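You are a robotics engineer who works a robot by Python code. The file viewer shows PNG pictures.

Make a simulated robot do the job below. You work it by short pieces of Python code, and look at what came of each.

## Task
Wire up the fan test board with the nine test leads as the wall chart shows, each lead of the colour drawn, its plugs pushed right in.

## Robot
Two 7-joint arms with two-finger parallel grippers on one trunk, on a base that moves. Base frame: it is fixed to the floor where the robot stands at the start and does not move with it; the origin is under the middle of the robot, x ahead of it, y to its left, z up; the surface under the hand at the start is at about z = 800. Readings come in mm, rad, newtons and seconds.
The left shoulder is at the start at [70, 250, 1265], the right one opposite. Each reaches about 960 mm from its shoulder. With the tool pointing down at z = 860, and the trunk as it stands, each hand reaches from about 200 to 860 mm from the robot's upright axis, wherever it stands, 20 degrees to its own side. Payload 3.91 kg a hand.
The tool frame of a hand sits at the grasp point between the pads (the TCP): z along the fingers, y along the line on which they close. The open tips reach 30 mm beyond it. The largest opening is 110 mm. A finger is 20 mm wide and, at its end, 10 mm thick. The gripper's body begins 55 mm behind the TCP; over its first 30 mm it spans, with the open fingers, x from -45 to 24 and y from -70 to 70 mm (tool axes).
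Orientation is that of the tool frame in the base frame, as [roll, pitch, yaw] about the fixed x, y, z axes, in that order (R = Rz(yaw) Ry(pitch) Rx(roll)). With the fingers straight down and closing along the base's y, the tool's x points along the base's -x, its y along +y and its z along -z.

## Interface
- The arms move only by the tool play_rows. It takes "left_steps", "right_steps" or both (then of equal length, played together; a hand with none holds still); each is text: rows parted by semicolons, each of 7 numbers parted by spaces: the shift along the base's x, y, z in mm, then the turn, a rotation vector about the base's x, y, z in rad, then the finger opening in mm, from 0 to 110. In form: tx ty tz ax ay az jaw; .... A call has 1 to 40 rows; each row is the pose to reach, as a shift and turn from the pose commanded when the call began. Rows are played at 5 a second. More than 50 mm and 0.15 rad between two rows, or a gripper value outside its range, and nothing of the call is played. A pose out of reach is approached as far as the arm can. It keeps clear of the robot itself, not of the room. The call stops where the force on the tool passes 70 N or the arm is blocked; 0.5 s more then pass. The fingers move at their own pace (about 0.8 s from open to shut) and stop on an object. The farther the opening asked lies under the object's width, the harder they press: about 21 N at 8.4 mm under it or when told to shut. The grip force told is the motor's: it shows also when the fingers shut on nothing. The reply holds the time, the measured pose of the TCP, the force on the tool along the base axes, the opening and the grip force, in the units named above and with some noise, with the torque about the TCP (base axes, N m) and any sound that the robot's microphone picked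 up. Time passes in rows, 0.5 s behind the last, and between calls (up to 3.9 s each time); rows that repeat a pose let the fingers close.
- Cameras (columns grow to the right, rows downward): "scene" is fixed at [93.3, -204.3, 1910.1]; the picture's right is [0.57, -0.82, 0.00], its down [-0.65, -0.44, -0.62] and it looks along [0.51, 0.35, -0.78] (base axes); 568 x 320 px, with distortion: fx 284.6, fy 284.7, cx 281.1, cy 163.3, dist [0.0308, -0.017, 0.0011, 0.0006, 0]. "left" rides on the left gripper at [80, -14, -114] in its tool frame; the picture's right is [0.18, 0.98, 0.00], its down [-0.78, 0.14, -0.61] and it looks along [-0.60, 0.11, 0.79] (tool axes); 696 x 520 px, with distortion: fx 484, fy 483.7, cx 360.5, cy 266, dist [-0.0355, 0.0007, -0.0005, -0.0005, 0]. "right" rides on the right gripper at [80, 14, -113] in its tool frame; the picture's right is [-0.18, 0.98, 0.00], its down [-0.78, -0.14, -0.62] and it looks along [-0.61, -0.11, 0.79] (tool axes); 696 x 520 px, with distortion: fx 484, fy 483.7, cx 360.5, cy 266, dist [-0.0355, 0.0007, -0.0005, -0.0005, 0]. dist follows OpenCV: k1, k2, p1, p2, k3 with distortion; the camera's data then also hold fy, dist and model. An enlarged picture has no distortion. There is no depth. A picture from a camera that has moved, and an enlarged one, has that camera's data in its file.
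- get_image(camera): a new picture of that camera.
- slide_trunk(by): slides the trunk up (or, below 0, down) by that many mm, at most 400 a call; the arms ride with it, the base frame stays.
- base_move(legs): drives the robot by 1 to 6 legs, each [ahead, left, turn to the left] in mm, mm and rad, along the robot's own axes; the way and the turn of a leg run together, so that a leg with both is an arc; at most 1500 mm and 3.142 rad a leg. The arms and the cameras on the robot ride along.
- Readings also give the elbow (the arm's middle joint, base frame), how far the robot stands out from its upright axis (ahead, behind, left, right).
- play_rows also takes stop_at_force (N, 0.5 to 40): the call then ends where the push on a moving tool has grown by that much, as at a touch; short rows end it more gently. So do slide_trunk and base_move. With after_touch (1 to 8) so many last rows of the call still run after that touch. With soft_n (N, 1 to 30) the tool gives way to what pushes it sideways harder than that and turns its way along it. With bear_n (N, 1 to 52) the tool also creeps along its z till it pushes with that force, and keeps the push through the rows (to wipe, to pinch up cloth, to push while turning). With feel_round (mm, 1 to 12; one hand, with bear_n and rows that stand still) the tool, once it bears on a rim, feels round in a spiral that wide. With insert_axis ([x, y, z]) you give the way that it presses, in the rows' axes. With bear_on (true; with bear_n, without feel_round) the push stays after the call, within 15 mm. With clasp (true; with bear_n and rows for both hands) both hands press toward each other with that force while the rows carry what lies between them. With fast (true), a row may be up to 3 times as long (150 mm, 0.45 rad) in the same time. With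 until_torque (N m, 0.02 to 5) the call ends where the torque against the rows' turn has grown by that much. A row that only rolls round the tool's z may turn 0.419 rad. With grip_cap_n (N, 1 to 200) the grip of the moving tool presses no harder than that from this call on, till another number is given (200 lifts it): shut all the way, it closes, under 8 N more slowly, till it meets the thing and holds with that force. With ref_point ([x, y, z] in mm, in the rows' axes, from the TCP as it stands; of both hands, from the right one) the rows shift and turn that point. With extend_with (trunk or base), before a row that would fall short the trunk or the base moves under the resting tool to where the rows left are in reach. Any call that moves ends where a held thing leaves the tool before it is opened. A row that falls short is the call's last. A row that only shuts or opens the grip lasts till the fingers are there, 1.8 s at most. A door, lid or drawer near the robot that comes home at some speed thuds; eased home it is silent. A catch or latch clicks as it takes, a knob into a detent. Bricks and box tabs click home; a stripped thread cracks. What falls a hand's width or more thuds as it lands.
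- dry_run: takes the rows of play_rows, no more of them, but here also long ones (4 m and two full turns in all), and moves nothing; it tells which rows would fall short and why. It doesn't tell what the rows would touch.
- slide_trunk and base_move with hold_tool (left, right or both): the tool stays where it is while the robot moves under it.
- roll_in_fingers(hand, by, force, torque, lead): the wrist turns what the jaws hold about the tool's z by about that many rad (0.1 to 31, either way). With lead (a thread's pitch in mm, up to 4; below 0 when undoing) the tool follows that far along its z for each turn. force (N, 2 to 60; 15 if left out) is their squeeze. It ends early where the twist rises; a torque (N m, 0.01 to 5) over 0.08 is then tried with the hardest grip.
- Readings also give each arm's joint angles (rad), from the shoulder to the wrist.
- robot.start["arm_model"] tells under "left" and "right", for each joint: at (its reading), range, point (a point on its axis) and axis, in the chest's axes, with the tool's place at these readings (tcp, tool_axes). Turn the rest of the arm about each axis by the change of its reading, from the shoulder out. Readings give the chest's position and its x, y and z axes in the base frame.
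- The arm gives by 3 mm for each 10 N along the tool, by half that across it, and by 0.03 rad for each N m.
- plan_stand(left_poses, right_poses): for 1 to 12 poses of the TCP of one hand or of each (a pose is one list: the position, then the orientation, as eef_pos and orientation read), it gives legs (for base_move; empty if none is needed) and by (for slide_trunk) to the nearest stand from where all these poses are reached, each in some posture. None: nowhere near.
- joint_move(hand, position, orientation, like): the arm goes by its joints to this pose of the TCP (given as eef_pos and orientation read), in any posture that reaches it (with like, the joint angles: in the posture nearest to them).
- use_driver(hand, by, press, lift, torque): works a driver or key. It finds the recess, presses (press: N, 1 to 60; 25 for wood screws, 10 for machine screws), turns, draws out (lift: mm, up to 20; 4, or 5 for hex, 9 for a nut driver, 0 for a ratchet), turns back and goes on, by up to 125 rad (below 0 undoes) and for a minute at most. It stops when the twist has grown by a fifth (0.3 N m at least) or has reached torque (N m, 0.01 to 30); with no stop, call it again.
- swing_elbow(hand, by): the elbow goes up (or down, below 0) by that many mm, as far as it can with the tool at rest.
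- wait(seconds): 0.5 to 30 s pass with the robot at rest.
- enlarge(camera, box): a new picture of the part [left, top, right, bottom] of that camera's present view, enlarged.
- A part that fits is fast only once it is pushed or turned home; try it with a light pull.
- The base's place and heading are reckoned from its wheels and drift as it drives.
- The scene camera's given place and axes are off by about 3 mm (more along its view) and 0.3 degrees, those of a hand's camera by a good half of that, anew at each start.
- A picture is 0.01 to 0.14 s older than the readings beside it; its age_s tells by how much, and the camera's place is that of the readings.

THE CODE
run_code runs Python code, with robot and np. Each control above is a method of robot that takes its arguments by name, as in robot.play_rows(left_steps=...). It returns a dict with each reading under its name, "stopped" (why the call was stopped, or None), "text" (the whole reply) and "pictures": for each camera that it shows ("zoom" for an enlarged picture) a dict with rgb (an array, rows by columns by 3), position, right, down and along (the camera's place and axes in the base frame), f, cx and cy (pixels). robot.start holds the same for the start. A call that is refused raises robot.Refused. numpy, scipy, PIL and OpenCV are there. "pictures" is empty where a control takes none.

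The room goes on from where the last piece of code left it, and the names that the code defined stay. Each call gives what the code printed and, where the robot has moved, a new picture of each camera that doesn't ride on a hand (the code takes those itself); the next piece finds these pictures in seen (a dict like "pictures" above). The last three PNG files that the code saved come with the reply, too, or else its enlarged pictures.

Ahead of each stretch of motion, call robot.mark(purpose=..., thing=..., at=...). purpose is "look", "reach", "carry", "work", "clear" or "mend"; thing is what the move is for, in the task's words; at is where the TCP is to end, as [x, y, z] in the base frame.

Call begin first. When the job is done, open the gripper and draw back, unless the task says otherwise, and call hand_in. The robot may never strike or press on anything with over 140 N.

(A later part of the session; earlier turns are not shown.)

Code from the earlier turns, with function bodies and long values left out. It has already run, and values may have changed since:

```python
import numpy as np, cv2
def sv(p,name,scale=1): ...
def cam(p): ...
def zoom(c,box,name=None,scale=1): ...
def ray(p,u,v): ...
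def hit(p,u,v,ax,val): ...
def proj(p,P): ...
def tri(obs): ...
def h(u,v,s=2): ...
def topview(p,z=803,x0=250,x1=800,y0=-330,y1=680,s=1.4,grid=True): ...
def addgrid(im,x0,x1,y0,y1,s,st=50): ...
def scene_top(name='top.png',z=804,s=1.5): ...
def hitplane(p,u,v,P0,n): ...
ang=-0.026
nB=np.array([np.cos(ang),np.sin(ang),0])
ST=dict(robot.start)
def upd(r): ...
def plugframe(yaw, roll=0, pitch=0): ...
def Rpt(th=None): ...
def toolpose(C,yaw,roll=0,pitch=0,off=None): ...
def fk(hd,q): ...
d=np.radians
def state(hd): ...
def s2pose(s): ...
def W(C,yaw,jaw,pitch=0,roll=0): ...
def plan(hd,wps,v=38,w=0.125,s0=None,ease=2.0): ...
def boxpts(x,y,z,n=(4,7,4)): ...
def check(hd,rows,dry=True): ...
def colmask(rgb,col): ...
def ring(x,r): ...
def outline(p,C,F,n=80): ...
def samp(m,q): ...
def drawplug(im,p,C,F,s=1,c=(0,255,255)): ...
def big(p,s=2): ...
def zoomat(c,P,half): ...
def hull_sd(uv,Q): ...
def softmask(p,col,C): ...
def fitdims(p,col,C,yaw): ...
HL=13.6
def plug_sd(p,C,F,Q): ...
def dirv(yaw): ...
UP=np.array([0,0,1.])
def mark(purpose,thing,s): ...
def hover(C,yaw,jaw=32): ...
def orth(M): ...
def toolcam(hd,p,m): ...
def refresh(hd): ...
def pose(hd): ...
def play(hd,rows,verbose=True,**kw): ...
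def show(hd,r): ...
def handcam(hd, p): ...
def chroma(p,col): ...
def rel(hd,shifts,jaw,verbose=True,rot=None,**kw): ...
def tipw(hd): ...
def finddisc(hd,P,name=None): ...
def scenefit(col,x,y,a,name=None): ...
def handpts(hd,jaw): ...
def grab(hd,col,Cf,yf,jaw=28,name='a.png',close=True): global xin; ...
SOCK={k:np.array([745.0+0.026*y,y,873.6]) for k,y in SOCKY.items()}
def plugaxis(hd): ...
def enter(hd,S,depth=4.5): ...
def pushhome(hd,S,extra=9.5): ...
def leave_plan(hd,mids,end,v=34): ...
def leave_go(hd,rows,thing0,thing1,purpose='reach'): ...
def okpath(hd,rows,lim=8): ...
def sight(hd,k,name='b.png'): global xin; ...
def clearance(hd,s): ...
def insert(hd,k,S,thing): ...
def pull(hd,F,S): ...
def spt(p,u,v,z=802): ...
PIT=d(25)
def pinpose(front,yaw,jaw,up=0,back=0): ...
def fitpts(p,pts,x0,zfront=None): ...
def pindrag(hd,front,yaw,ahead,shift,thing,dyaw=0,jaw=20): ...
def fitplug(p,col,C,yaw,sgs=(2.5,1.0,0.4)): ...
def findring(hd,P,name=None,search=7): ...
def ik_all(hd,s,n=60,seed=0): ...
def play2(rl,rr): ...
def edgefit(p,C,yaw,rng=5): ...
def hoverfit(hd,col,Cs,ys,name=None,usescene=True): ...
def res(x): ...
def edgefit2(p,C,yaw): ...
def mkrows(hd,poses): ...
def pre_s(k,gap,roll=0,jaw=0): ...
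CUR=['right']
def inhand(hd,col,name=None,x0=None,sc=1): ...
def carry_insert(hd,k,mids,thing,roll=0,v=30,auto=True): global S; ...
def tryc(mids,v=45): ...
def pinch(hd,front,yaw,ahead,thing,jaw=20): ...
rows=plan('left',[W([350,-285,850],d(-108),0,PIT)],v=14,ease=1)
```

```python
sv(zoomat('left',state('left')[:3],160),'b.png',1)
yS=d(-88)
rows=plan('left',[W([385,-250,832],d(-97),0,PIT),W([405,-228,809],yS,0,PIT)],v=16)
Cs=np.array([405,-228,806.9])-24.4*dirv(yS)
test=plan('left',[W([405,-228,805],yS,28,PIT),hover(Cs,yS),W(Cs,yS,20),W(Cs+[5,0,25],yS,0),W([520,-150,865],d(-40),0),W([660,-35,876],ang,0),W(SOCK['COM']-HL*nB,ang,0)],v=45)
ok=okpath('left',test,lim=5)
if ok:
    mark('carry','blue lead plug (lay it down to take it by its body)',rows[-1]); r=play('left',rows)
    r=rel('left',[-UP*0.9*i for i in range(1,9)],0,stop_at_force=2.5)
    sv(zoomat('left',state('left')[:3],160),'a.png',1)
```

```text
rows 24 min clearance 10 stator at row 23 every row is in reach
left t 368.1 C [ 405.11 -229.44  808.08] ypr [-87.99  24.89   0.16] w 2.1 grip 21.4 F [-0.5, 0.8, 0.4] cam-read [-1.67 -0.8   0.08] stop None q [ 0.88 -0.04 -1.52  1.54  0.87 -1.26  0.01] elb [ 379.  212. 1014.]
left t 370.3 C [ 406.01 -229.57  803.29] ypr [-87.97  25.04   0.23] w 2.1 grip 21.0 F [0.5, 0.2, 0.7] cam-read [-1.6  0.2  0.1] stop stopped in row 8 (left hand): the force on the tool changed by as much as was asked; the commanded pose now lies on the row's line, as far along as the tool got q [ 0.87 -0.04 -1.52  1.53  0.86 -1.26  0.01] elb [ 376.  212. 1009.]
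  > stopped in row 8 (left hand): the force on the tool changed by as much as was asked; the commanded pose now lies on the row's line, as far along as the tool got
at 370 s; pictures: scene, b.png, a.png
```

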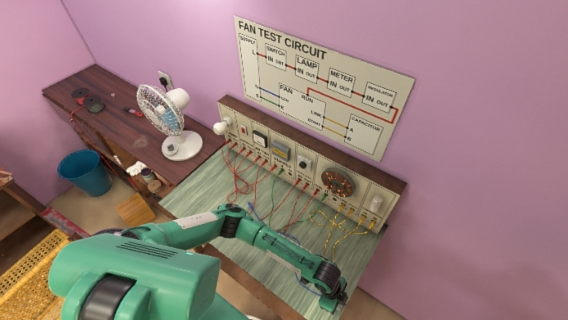

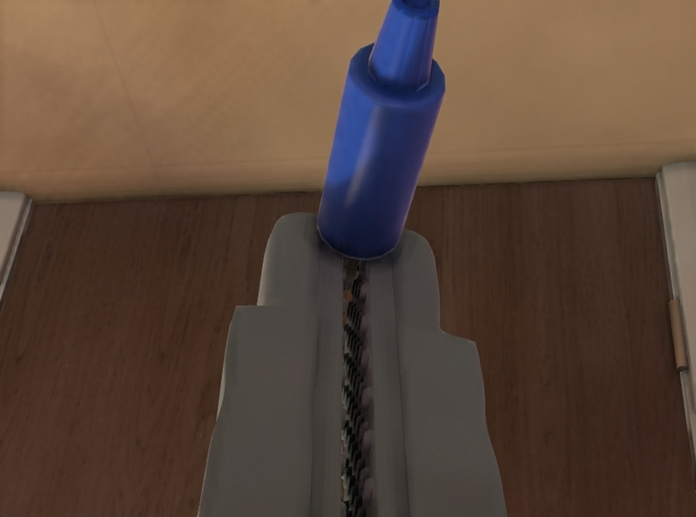

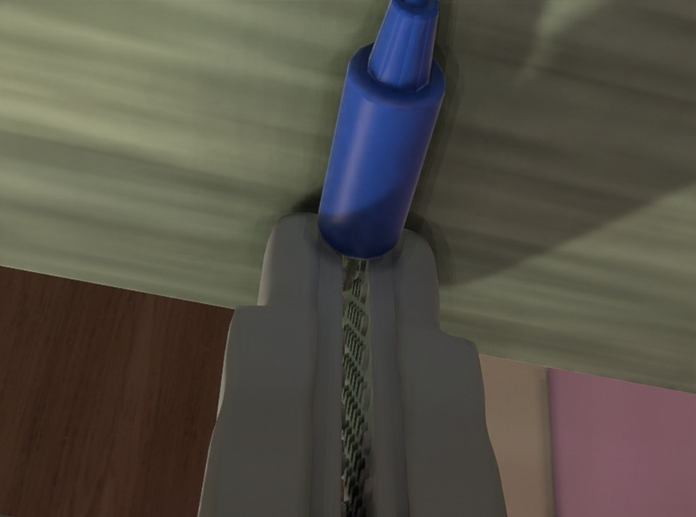

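```python
s=state('left'); yS=s[3]; Cs=np.r_[(s[:3]-24.9*dirv(yS))[:2],806.9]
hv=W(Cs-9*dirv(yS)+22*UP,yS,30)
mark('reach','blue lead plug',W(Cs,yS,28))
rel('left',[np.zeros(3)],28,verbose=False)
r=play('left',plan('left',[W(s[:3]-8*dirv(yS)+14*UP,yS,29,d(16)),hv],v=14))
Cf,yf=hoverfit('left','blue',Cs,yS,'b.png',usescene=False)
```

```text
left t 372.4 C [ 404.4  -194.79  829.43] ypr [-87.93  -0.17   0.18] w 29.3 grip 0.0 F [0.6, 0.3, -0.1] cam-read [-1.8   0.26  0.18] stop None q [ 0.74  0.23 -1.43  1.77  0.84 -0.85 -0.12] elb [335. 320. 977.]
hover fit [ 400.66 -204.4   807.19] -85.7 -52.3 scene along diff 0.4 lateral 3.5
at 372 s; pictures: scene, b.png
```

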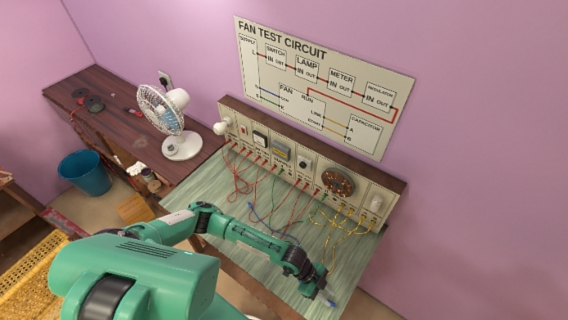

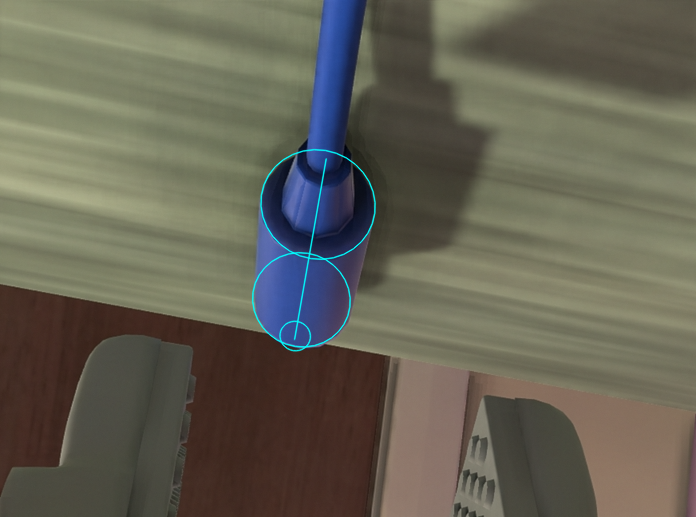

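```python
CUR[0]='left'
r=grab('left','blue',Cf,yf)
scene_top()
```

```text
touch: C [ 401.59 -204.16  804.89] read z 806.0 F [-1.1, 1.3, -0.6] stopped in row 15 (l
grip 11.4 20.9 [-0.1, -0.3, 1.1]
in hand: centre [ 1.67 -0.26  1.02] yaw,pitch [-1.35 -0.48] tip [28.26 -0.89  1.24] score -52.5
at 376 s; pictures: scene, a.png, top.png
```

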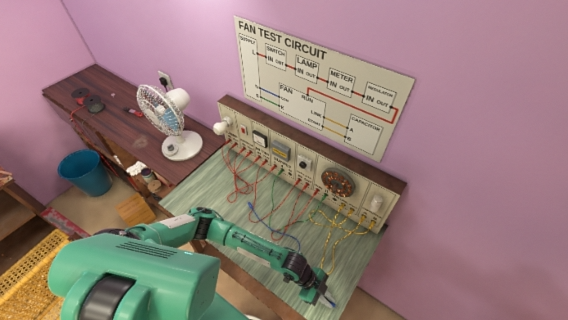

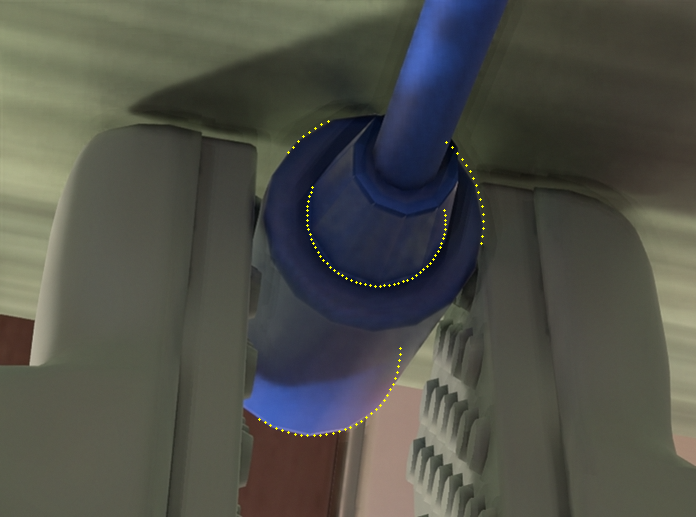

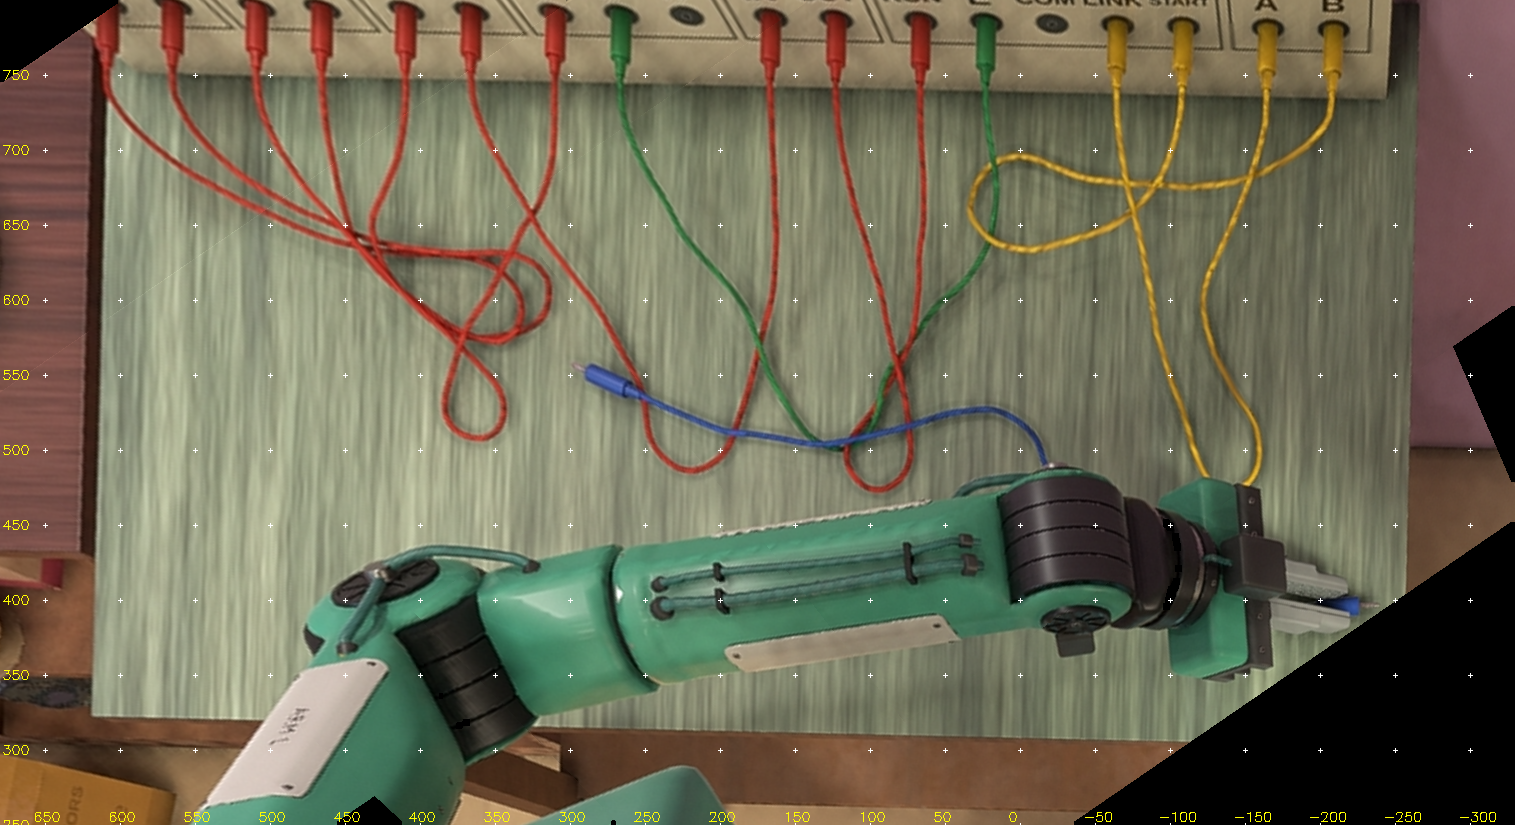

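```python
m=[W([412,-208,831],d(-82),0),W([550,-165,862],d(-42),0),W([655,-45,876],d(-6),0)]
ok=carry_insert('left','COM',m,'blue lead SUPPLY N to FAN COM'); print(ok)
```

```text
rows 16 min clearance 34 table at row 0 every row is in reach
left t 380.0 C [696.89 -32.15 870.82] ypr [-1.26 -0.    0.38] w 11.3 grip 20.9 F [0.3, 0.5, -0.8] cam-read [-0.01 -0.02 -0.98] stop None q [ 0.64  0.06 -0.91  1.48 -0.07 -1.33  0.91] elb [318. 257. 956.]
in hand: centre [ 1.05 -0.31  1.25] yaw,pitch [-1.03  0.31] tip [27.65 -0.78  1.1 ] score -58.4
COM [744.24 -29.14 873.82] score [50. 18.] gap 19.6 lat [0.13 4.91 1.9 ]
gap 19.6 lat [0.13 4.91 1.9 ] turn [-0. -0.  0.]
entered: F [-2.8 -0.9  0.6] tip depth 3.5 None []
pushed: F [-23.8   2.3   0.5] tip depth 13.8 None ['heard: snap']
pull: F [4.2, -0.2, -2.1] tip depth 12.8 []
True
at 385 s; pictures: scene, b.png, ab.png, c.png
```

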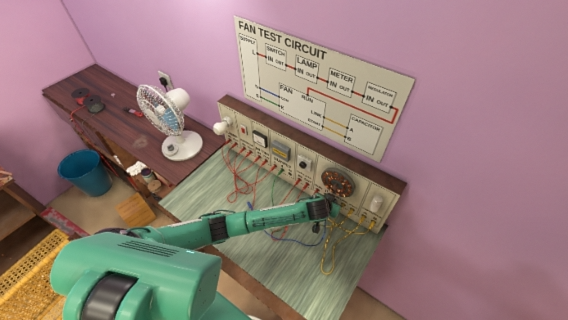

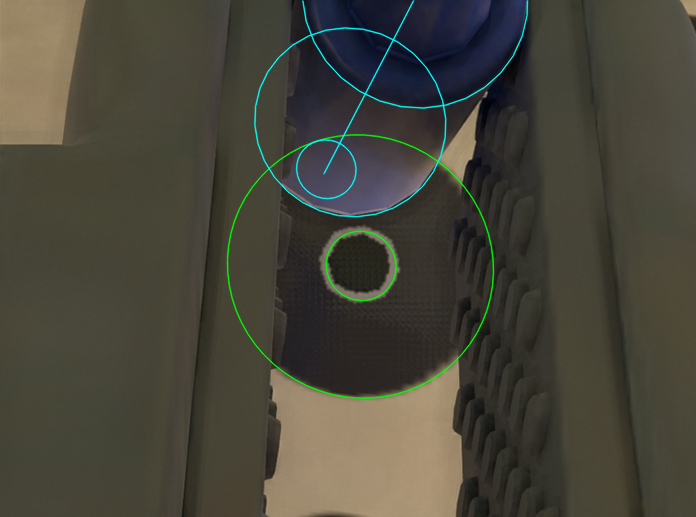

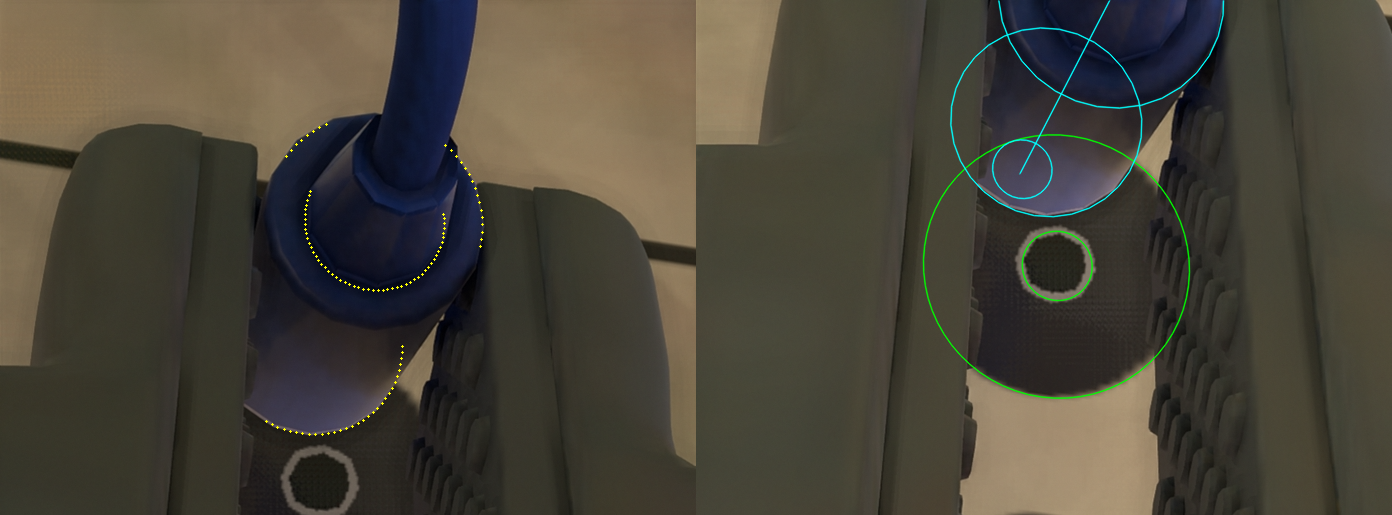

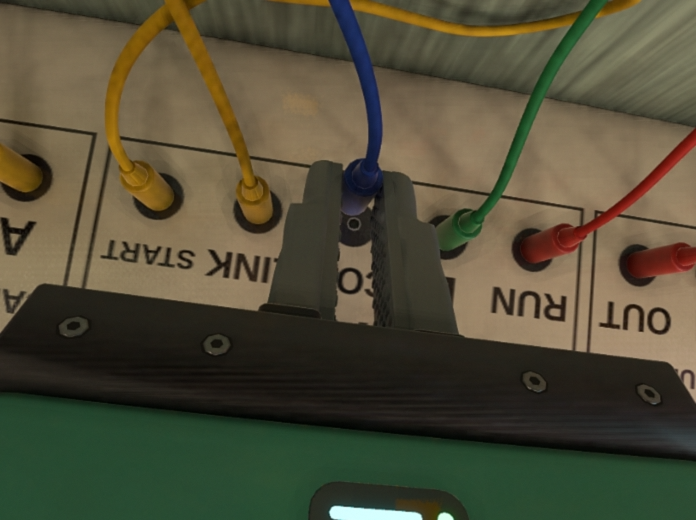

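```python
scene_top()
print(ST['left_joint angles'],ST['left_elbow'])
sv(zoomat('scene',[548,285,805],40),'a.png',2)
```

```text
[0.693, 0.047, -0.892, 1.384, -0.033, -1.272, 0.887] [338.4, 254.0, 965.2]
at 385 s; pictures: top.png, a.png
```

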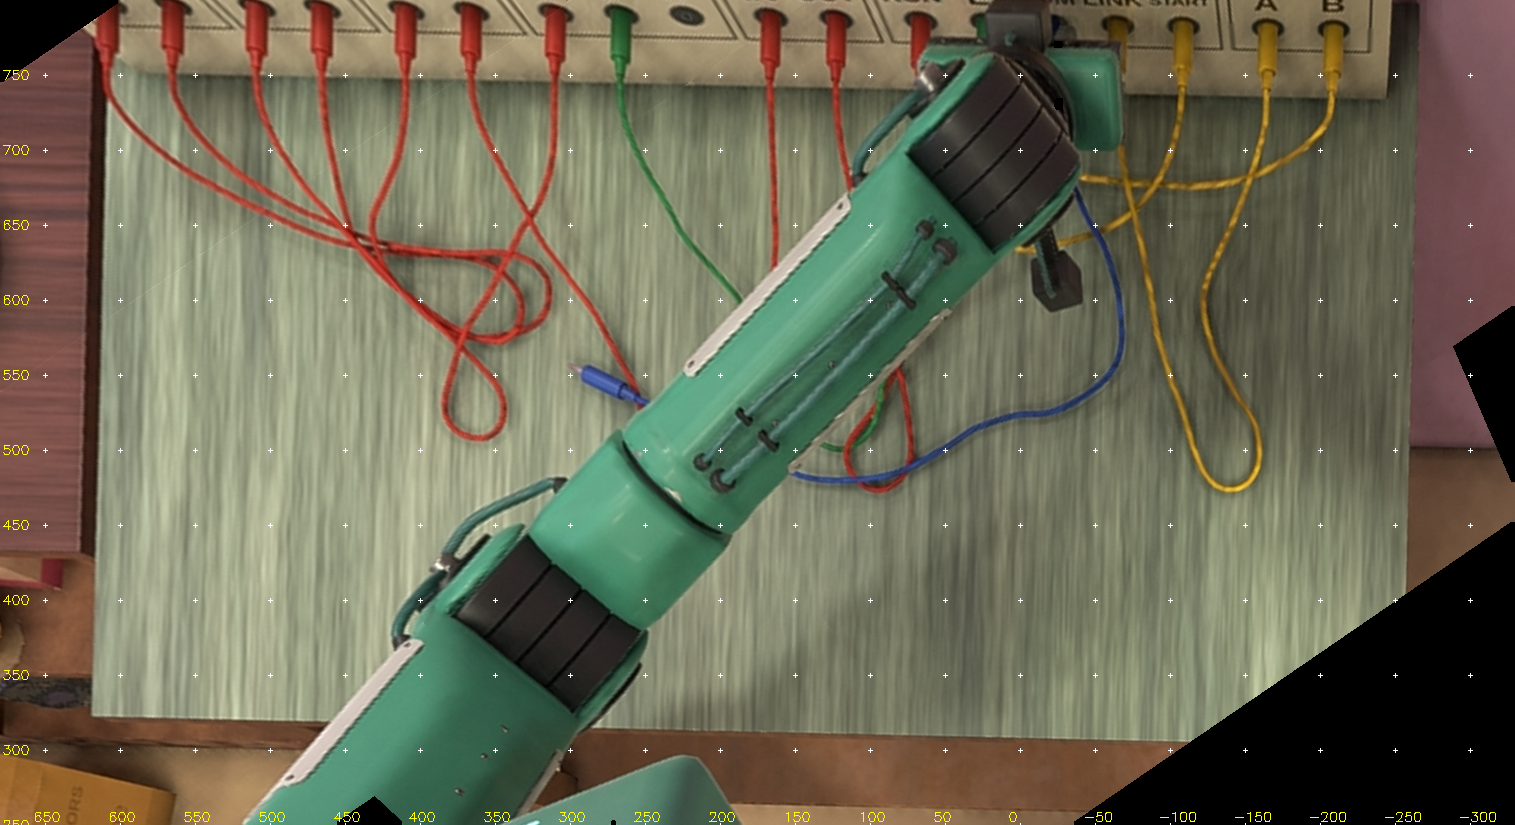

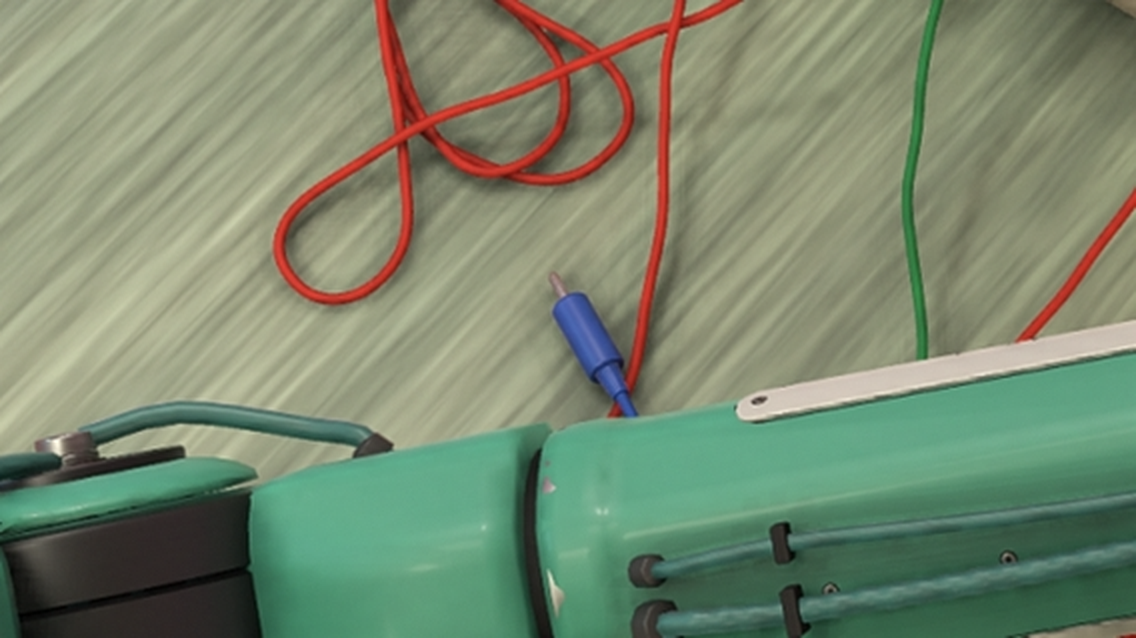

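```python
CU,yU2=scenefit('blue',543,278,63,'b.png')
def simq(hd,rows,q=None):
    q=np.array(ST[hd+'_joint angles'],float) if q is None else q.copy(); out=[]
    for s in rows:
        p,R,_=s2pose(s)
        for it in range(12):
            pp,RR_,pts,axs=fk(hd,q); e=np.r_[(p-pp)/300,(R*RR_.inv()).as_rotvec()]
            J=np.r_[np.cross(axs,pp-pts).T/300,axs.T]; dq=J.T@np.linalg.solve(J@J.T+1e-3*np.eye(6),e); dq*=min(1,0.1/np.abs(dq).max()); q=q+dq
        out.append(np.r_[q,pts[3]])
    return np.array(out)
rl=leave_plan('left',[W([625,70,915],d(15),26,0),W([560,215,880],d(48),24,0)],hover(CU,yU2,24))
check('left',rl)
full=list(rl)+list(plan('left',[W(CU,yU2,24),W(CU+[5,0,26],yU2,0),W([620,240,868],d(20),0),W(SOCK['N']-HL*nB,ang,0)],s0=rl[-1],v=40))
check('left',full)
np.set_printoptions(linewidth=160,suppress=True); print(np.round(simq('left',full)[::2],2))
```

```text
plug [550.92 279.43 806.8 ] 63.7 (0.14, -0.0)
rows 14 min clearance 13 shaft at row 0 every row is in reach
rows 28 min clearance 13 shaft at row 0 every row is in reach
[[  0.69   0.05  -0.89   1.4   -0.03  -1.28   0.89 335.17 251.06 967.88]
 [  0.63   0.1   -0.89   1.61  -0.07  -1.44   0.92 316.65 272.3  953.62]
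 [  0.56   0.17  -0.86   1.78  -0.14  -1.6    1.01 290.91 300.71 938.6 ]
 [  0.48   0.23  -0.81   1.89  -0.22  -1.74   1.11 262.8  324.72 926.14]
 [  0.4    0.28  -0.76   1.94  -0.3   -1.85   1.23 234.95 342.24 916.27]
 [  0.34   0.3   -0.68   1.92  -0.36  -1.92   1.36 212.6  352.12 909.45]
 [  0.29   0.3   -0.61   1.84  -0.4   -1.94   1.48 196.3  352.46 903.51]
 [  0.28   0.3   -0.6    1.81  -0.41  -1.92   1.51 191.63 352.73 902.01]
 [  0.31   0.31  -0.59   1.8   -0.38  -1.9    1.48 203.36 357.68 907.61]
 [  0.32   0.37  -0.62   1.87  -0.3   -1.79   1.35 204.24 381.23 916.14]
 [  0.32   0.44  -0.64   1.91  -0.2   -1.65   1.22 202.48 405.73 925.92]
 [  0.35   0.5   -0.66   1.92  -0.08  -1.5    1.09 207.32 427.51 938.97]
 [  0.45   0.52  -0.69   1.81   0.08  -1.31   0.91 238.41 432.43 956.6 ]
 [  0.58   0.48  -0.72   1.62   0.23  -1.15   0.73 280.62 419.44 975.24]]
at 385 s; pictures: scene, b.png
```

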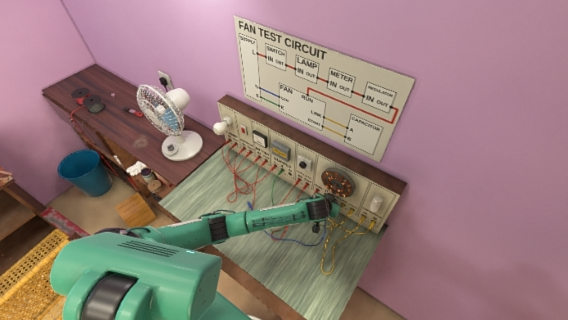

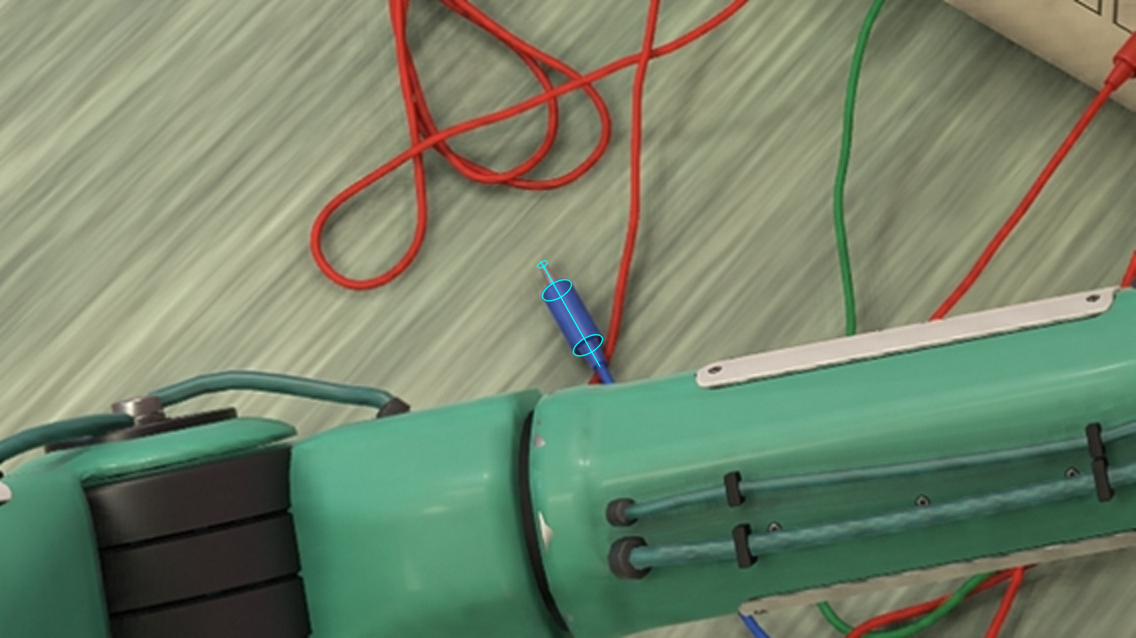

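```python
r=leave_go('left',rl,'blue lead plug in FAN COM','blue lead plug')
Cf,yf=hoverfit('left','blue',CU,yU2,'b.png')
p=zoomat('left',CU,130); sv(p,'a.png',2)
```

```text
left t 389.7 C [546.71 270.23 837.81] ypr [63.52 -0.13  0.1 ] w 23.8 grip 0.1 F [0.1, 0.0, 0.1] cam-read [ 1.17 -0.91 -0.53] stop None q [ 0.28  0.29 -0.6   1.83 -0.42 -1.94  1.49] elb [192. 358. 901.]
hover fit [551.75 279.3  806.83] 63.3 -50.2 scene along diff -0.4 lateral 0.1
at 390 s; pictures: scene, b.png, a.png
```

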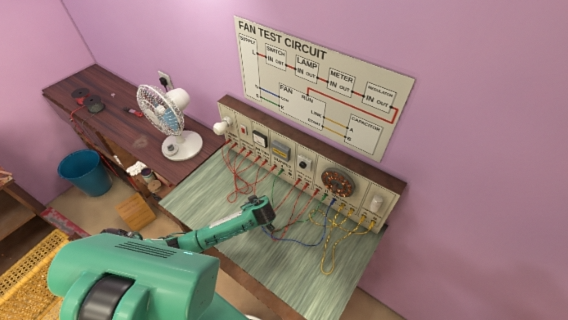

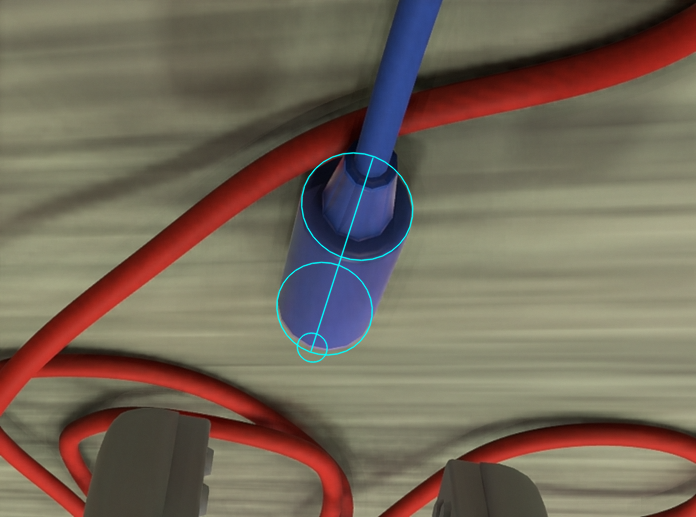

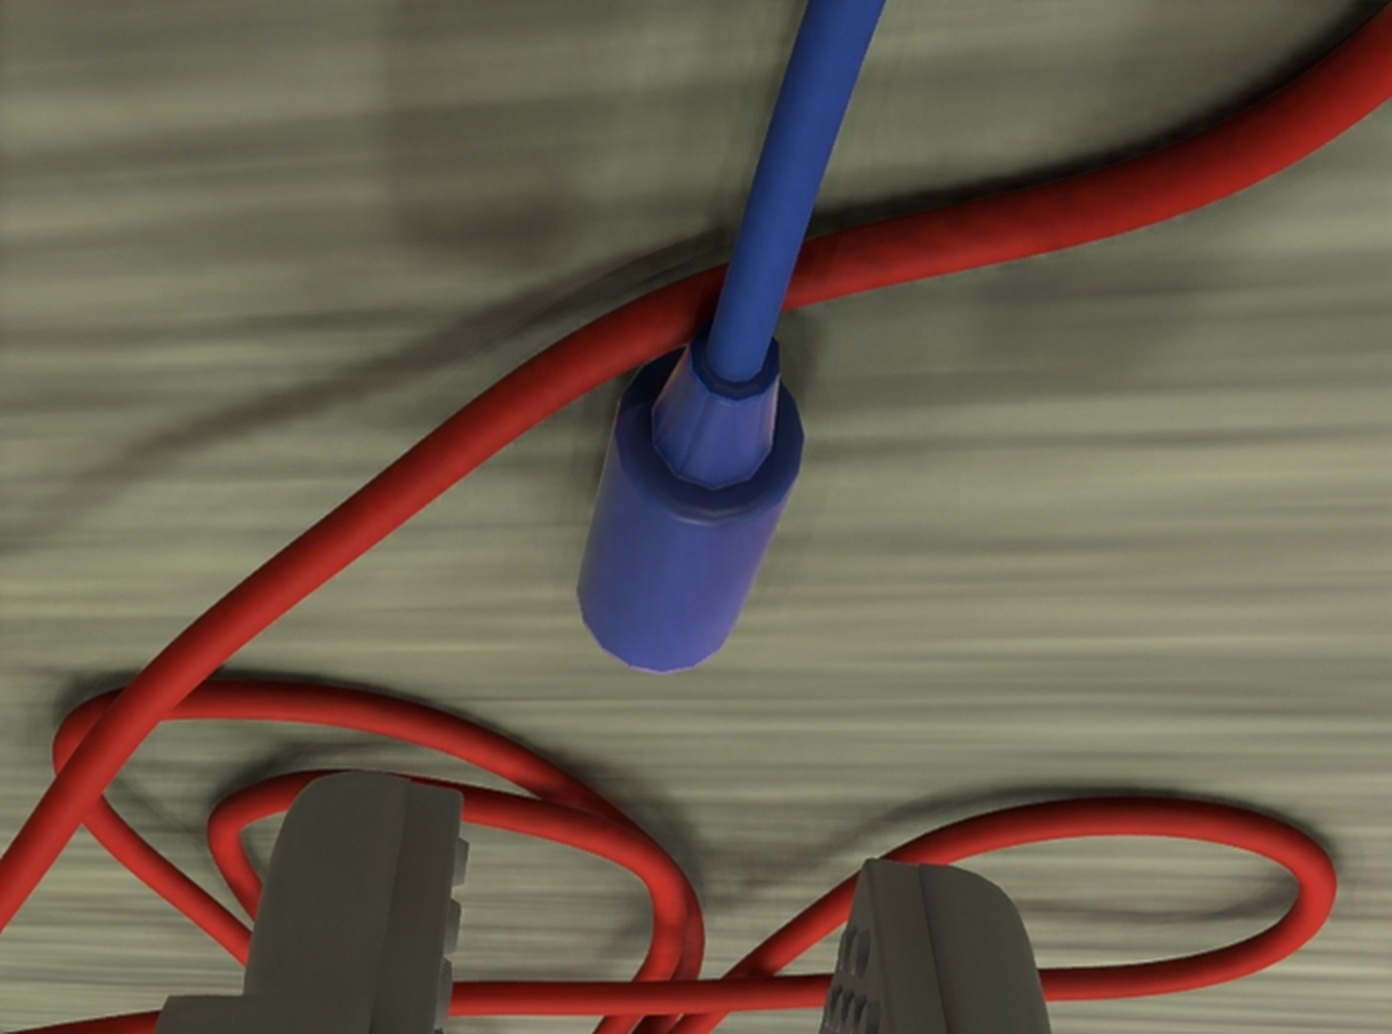

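```python
F=plugframe(yf)
for uv in [(760,280),(650,318),(550,378),(450,445),(350,515),(250,600)]:
    print(uv,[np.round(F.inv().apply(hit(p,*h(*uv),2,z)-Cf)[:2],1) for z in (802.5,805,808,812)])
ps=zoomat('scene',[555,270,805],30); sv(ps,'b.png',2)
```

```text
(760, 280) [array([-24. ,   0.8]), array([-28.3,   0.3]), array([-33.4,  -0.2]), array([-40.2,  -0.9])]
(650, 318) [array([-17.5,  -5. ]), array([-22. ,  -5.3]), array([-27.4,  -5.6]), array([-34.5,  -6. ])]
(550, 378) [array([ -8. , -10.4]), array([-12.7, -10.5]), array([-18.4, -10.6]), array([-26.1, -10.7])]
(450, 445) [array([  3.8, -16.4]), array([ -1.4, -16.3]), array([ -7.5, -16.2]), array([-15.7, -16. ])]
(350, 515) [array([ 17.7, -23.2]), array([ 12.1, -22.9]), array([  5.5, -22.5]), array([ -3.4, -22. ])]
(250, 600) [array([ 36.9, -31.2]), array([ 30.7, -30.6]), array([ 23.4, -30. ]), array([ 13.6, -29.1])]
at 390 s; pictures: b.png
```

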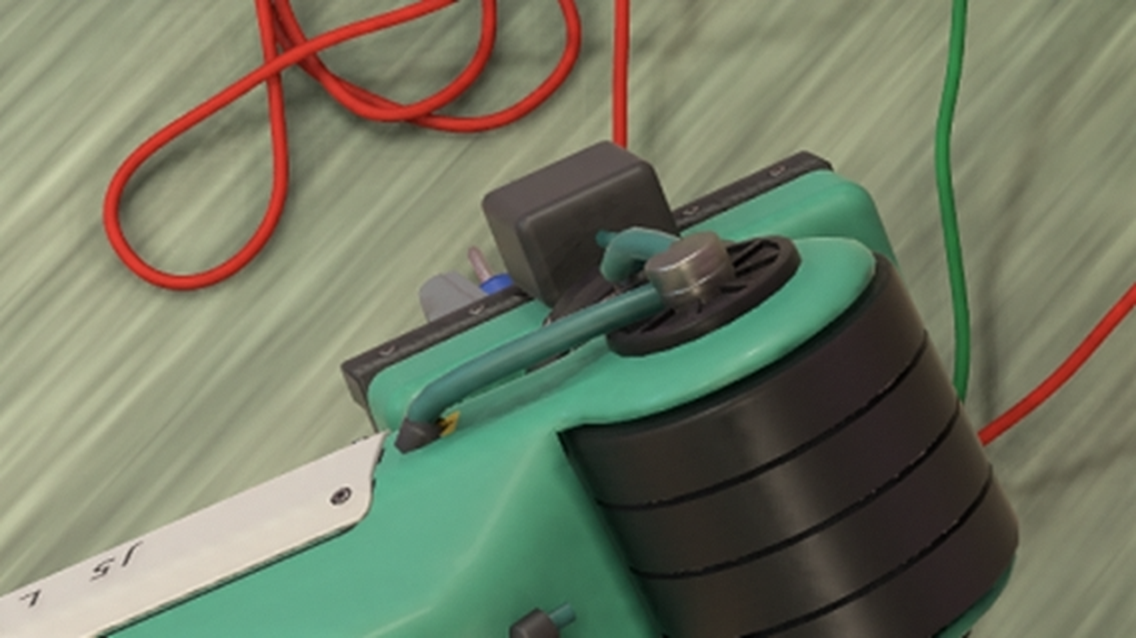

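```python
s=state('left'); dv=dirv(yf); lv=dirv(yf+np.pi/2)
Ct=Cf-0.5*dv-1.2*UP+0.7*lv
path=[(-8,29),(-3,25),(3,20),(8,14),(10.5,9),(10.5,5.5),(9,3.2),(6.5,2.5),(4,2.3),(1.8,2.3),(0.3,2.1),(0,1.5)]+[(0,1.5-0.8*i) for i in range(1,8)]
mark('reach','blue lead plug',W(Ct,yf,19))
r=rel('left',[Ct+a*dv+hh*UP-s[:3] for a,hh in path],19,stop_at_force=2.5)
print(F.inv().apply(state('left')[:3]-Cf), ST['left_eef_pos'][2]-22.9)
sv(zoomat('left',Cf,110),'a.png',1)
```

```text
left t 394.3 C [552.09 279.27 805.11] ypr [63.55 -0.24  0.2 ] w 18.8 grip 0.1 F [0.2, -0.4, 0.3] cam-read [ 1.67 -0.03 -0.57] stop stopped in row 19 (left hand): the force on the tool changed by as much as was asked; the commanded pose now lies on the row's line, as far along as the tool got q [ 0.26  0.3  -0.6   1.76 -0.41 -1.86  1.53] elb [184. 358. 901.]
  > stopped in row 19 (left hand): the force on the tool changed by as much as was asked; the commanded pose now lies on the row's line, as far along as the tool got
[ 0.33 -0.32 -1.73] 805.6
at 394 s; pictures: scene, a.png
```

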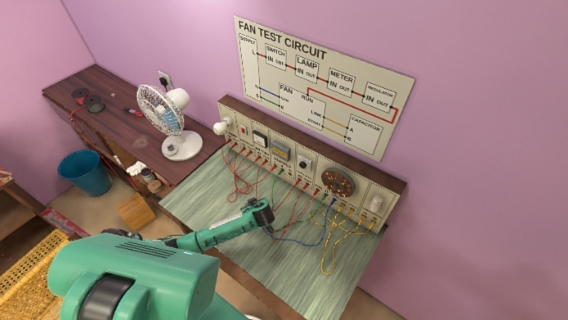

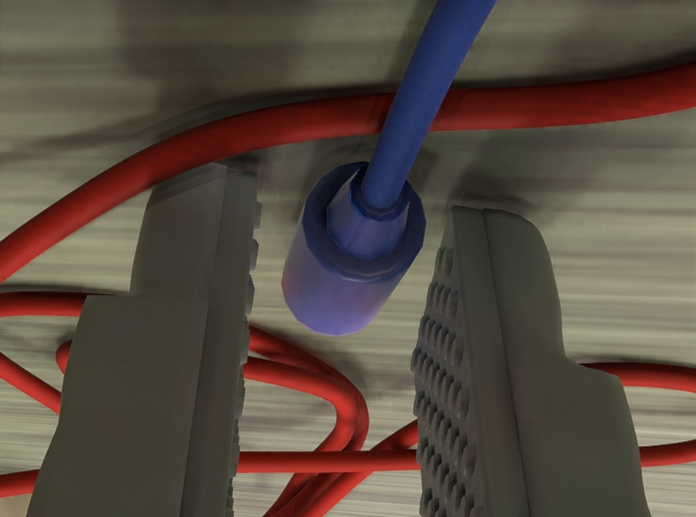

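```python
r=rel('left',[UP*0.3],0,verbose=False); print('grip',r['left_width'],r['left_grasp_force'],r['left_force'])
xin=inhand('left','blue','a.png')
```

```text
grip 11.2 20.6 [0.9, -0.9, 1.9]
in hand: centre [ 0.09 -0.1   1.06] yaw,pitch [0.32 0.89] tip [26.69  0.04  0.65] score -46.8
at 396 s; pictures: scene, a.png
```

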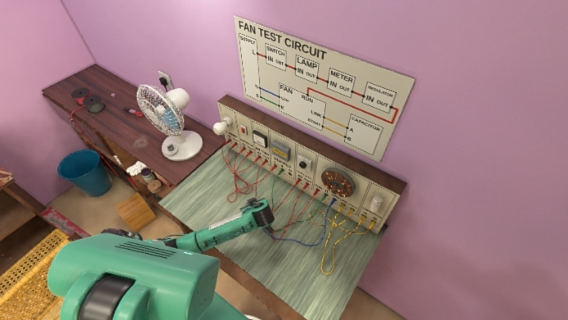

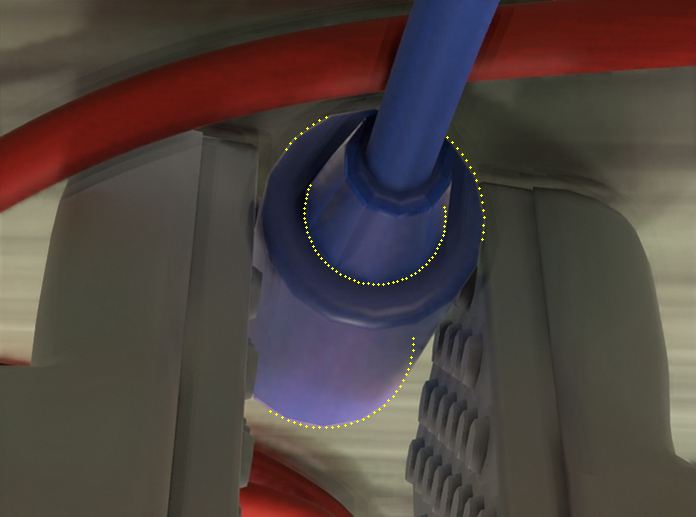

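```python
s=state('left')
m=[W(s[:3]+[3,3,27],s[3]-d(3),0),W([605,245,868],d(26),0),W([662,204,877],d(2),0)]
ok=carry_insert('left','N',m,'blue lead SUPPLY N to FAN COM'); print(ok)
```

```text
rows 13 min clearance 33 table at row 0 every row is in reach
left t 398.6 C [701.97 198.82 870.56] ypr [-1.44  0.17 -0.05] w 11.2 grip 20.3 F [-0.5, -0.3, 0.6] cam-read [-0.65 -1.22  0.52] stop None q [ 0.53  0.5  -0.71  1.71  0.22 -1.18  0.73] elb [260. 431. 965.]
in hand: centre [ 0.64 -0.05  0.89] yaw,pitch [0.41 0.78] tip [27.24  0.14  0.52] score -60.8
N [750.16 198.54 874.46] score [33.2 20.7] gap 20.9 lat [0.02 0.8  3.45]
gap 20.9 lat [0.02 0.8  3.45] turn [-0.02 -0.95 -0.47]
entered: F [-3.4 -1.1  0.5] tip depth 3.2 None []
pushed: F [-24.    1.4   0.1] tip depth 13.4 None ['heard: snap']
pull: F [3.1, 0.5, -2.1] tip depth 13.2 []
True
at 403 s; pictures: scene, b.png, ab.png, c.png
```

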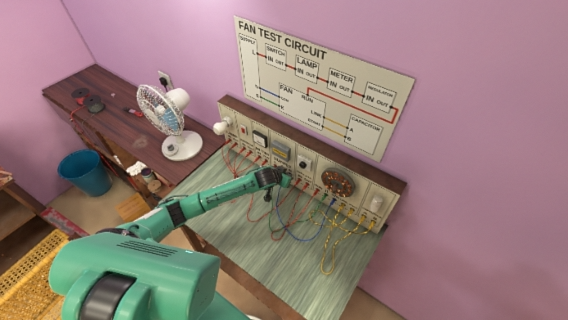

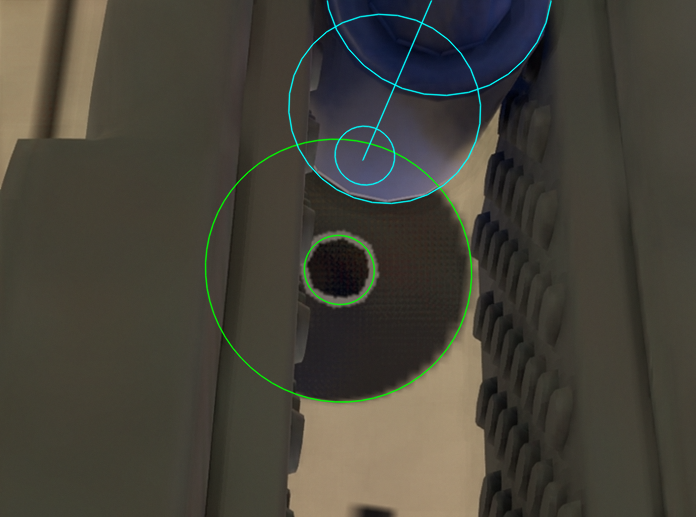

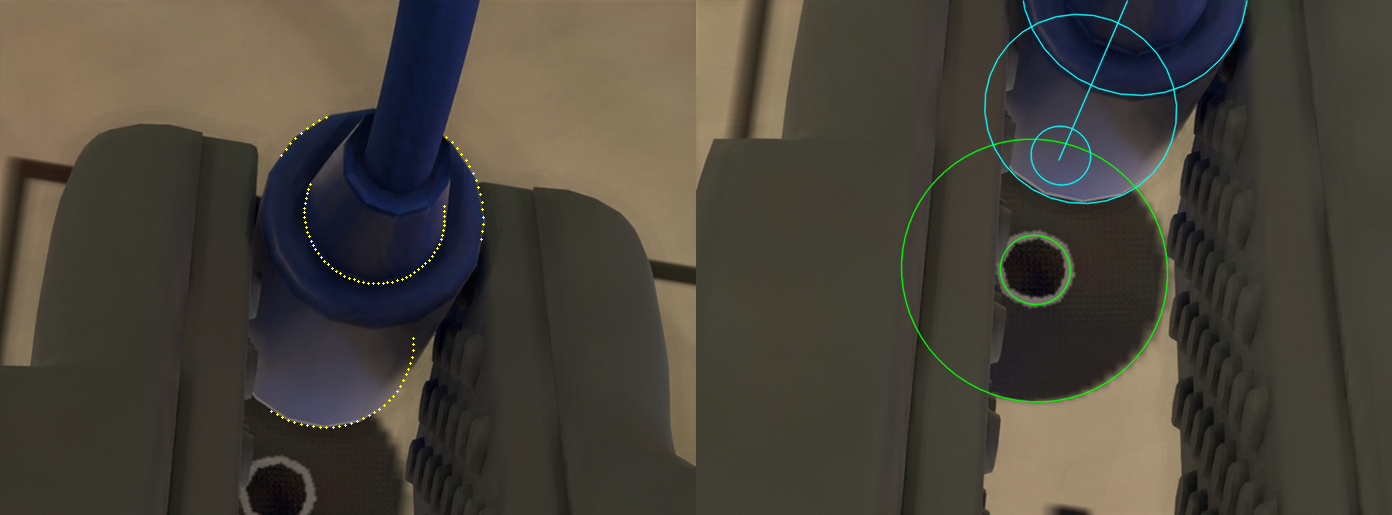

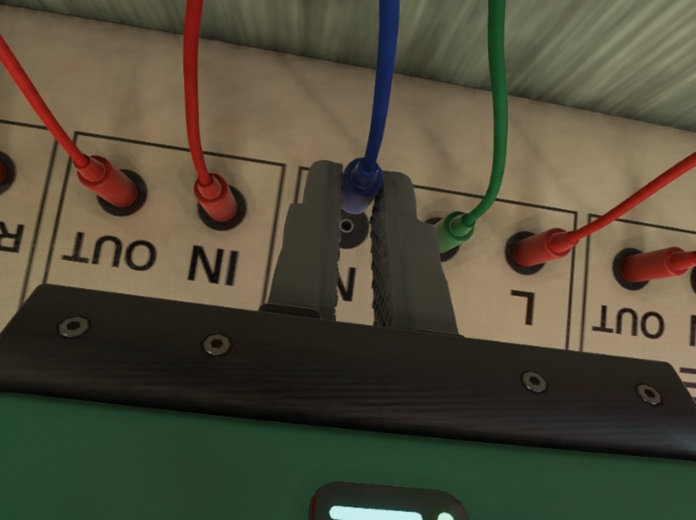

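```python
END=W([470,400,980],d(-5),45,d(20))
rl=leave_plan('left',[W([630,245,935],d(-2),32,d(5))],END,v=38)
print(np.round(simq('left',rl)[::3],2))
if okpath('left',rl):
    mark('clear','blue lead plug in SUPPLY N',rl[-1]); rel('left',[np.zeros(3)],26,verbose=False); r=play('left',rl)
scene_top()
sv(zoomat('scene',[745,400,875],62),'a.png',2); sv(zoomat('scene',[745,-10,875],75),'b.png',2)
```

```text
[[   0.59    0.48   -0.72    1.63    0.25   -1.14    0.7   282.91  420.14  975.32]
 [   0.51    0.63   -0.65    1.93    0.37   -1.35    0.72  246.25  474.32  988.4 ]
 [   0.4     0.86   -0.51    2.16    0.6    -1.45    0.73  190.33  545.13 1028.31]
 [   0.17    1.19   -0.29    2.27    0.91   -1.35    0.69  115.63  617.08 1121.04]]
rows 12 min clearance 16 row at row 0 every row is in reach
left t 407.4 C [468.29 400.72 979.96] ypr [-4.81 19.9   0.12] w 43.9 grip 0.1 F [0.7, -0.9, -0.2] cam-read [-2.65 -0.91  0.02] stop None q [ 0.01  1.37 -0.17  2.28  1.04 -1.23  0.69] elb [  88.  641. 1184.]
at 407 s; pictures: scene, top.png, a.png, b.png
```

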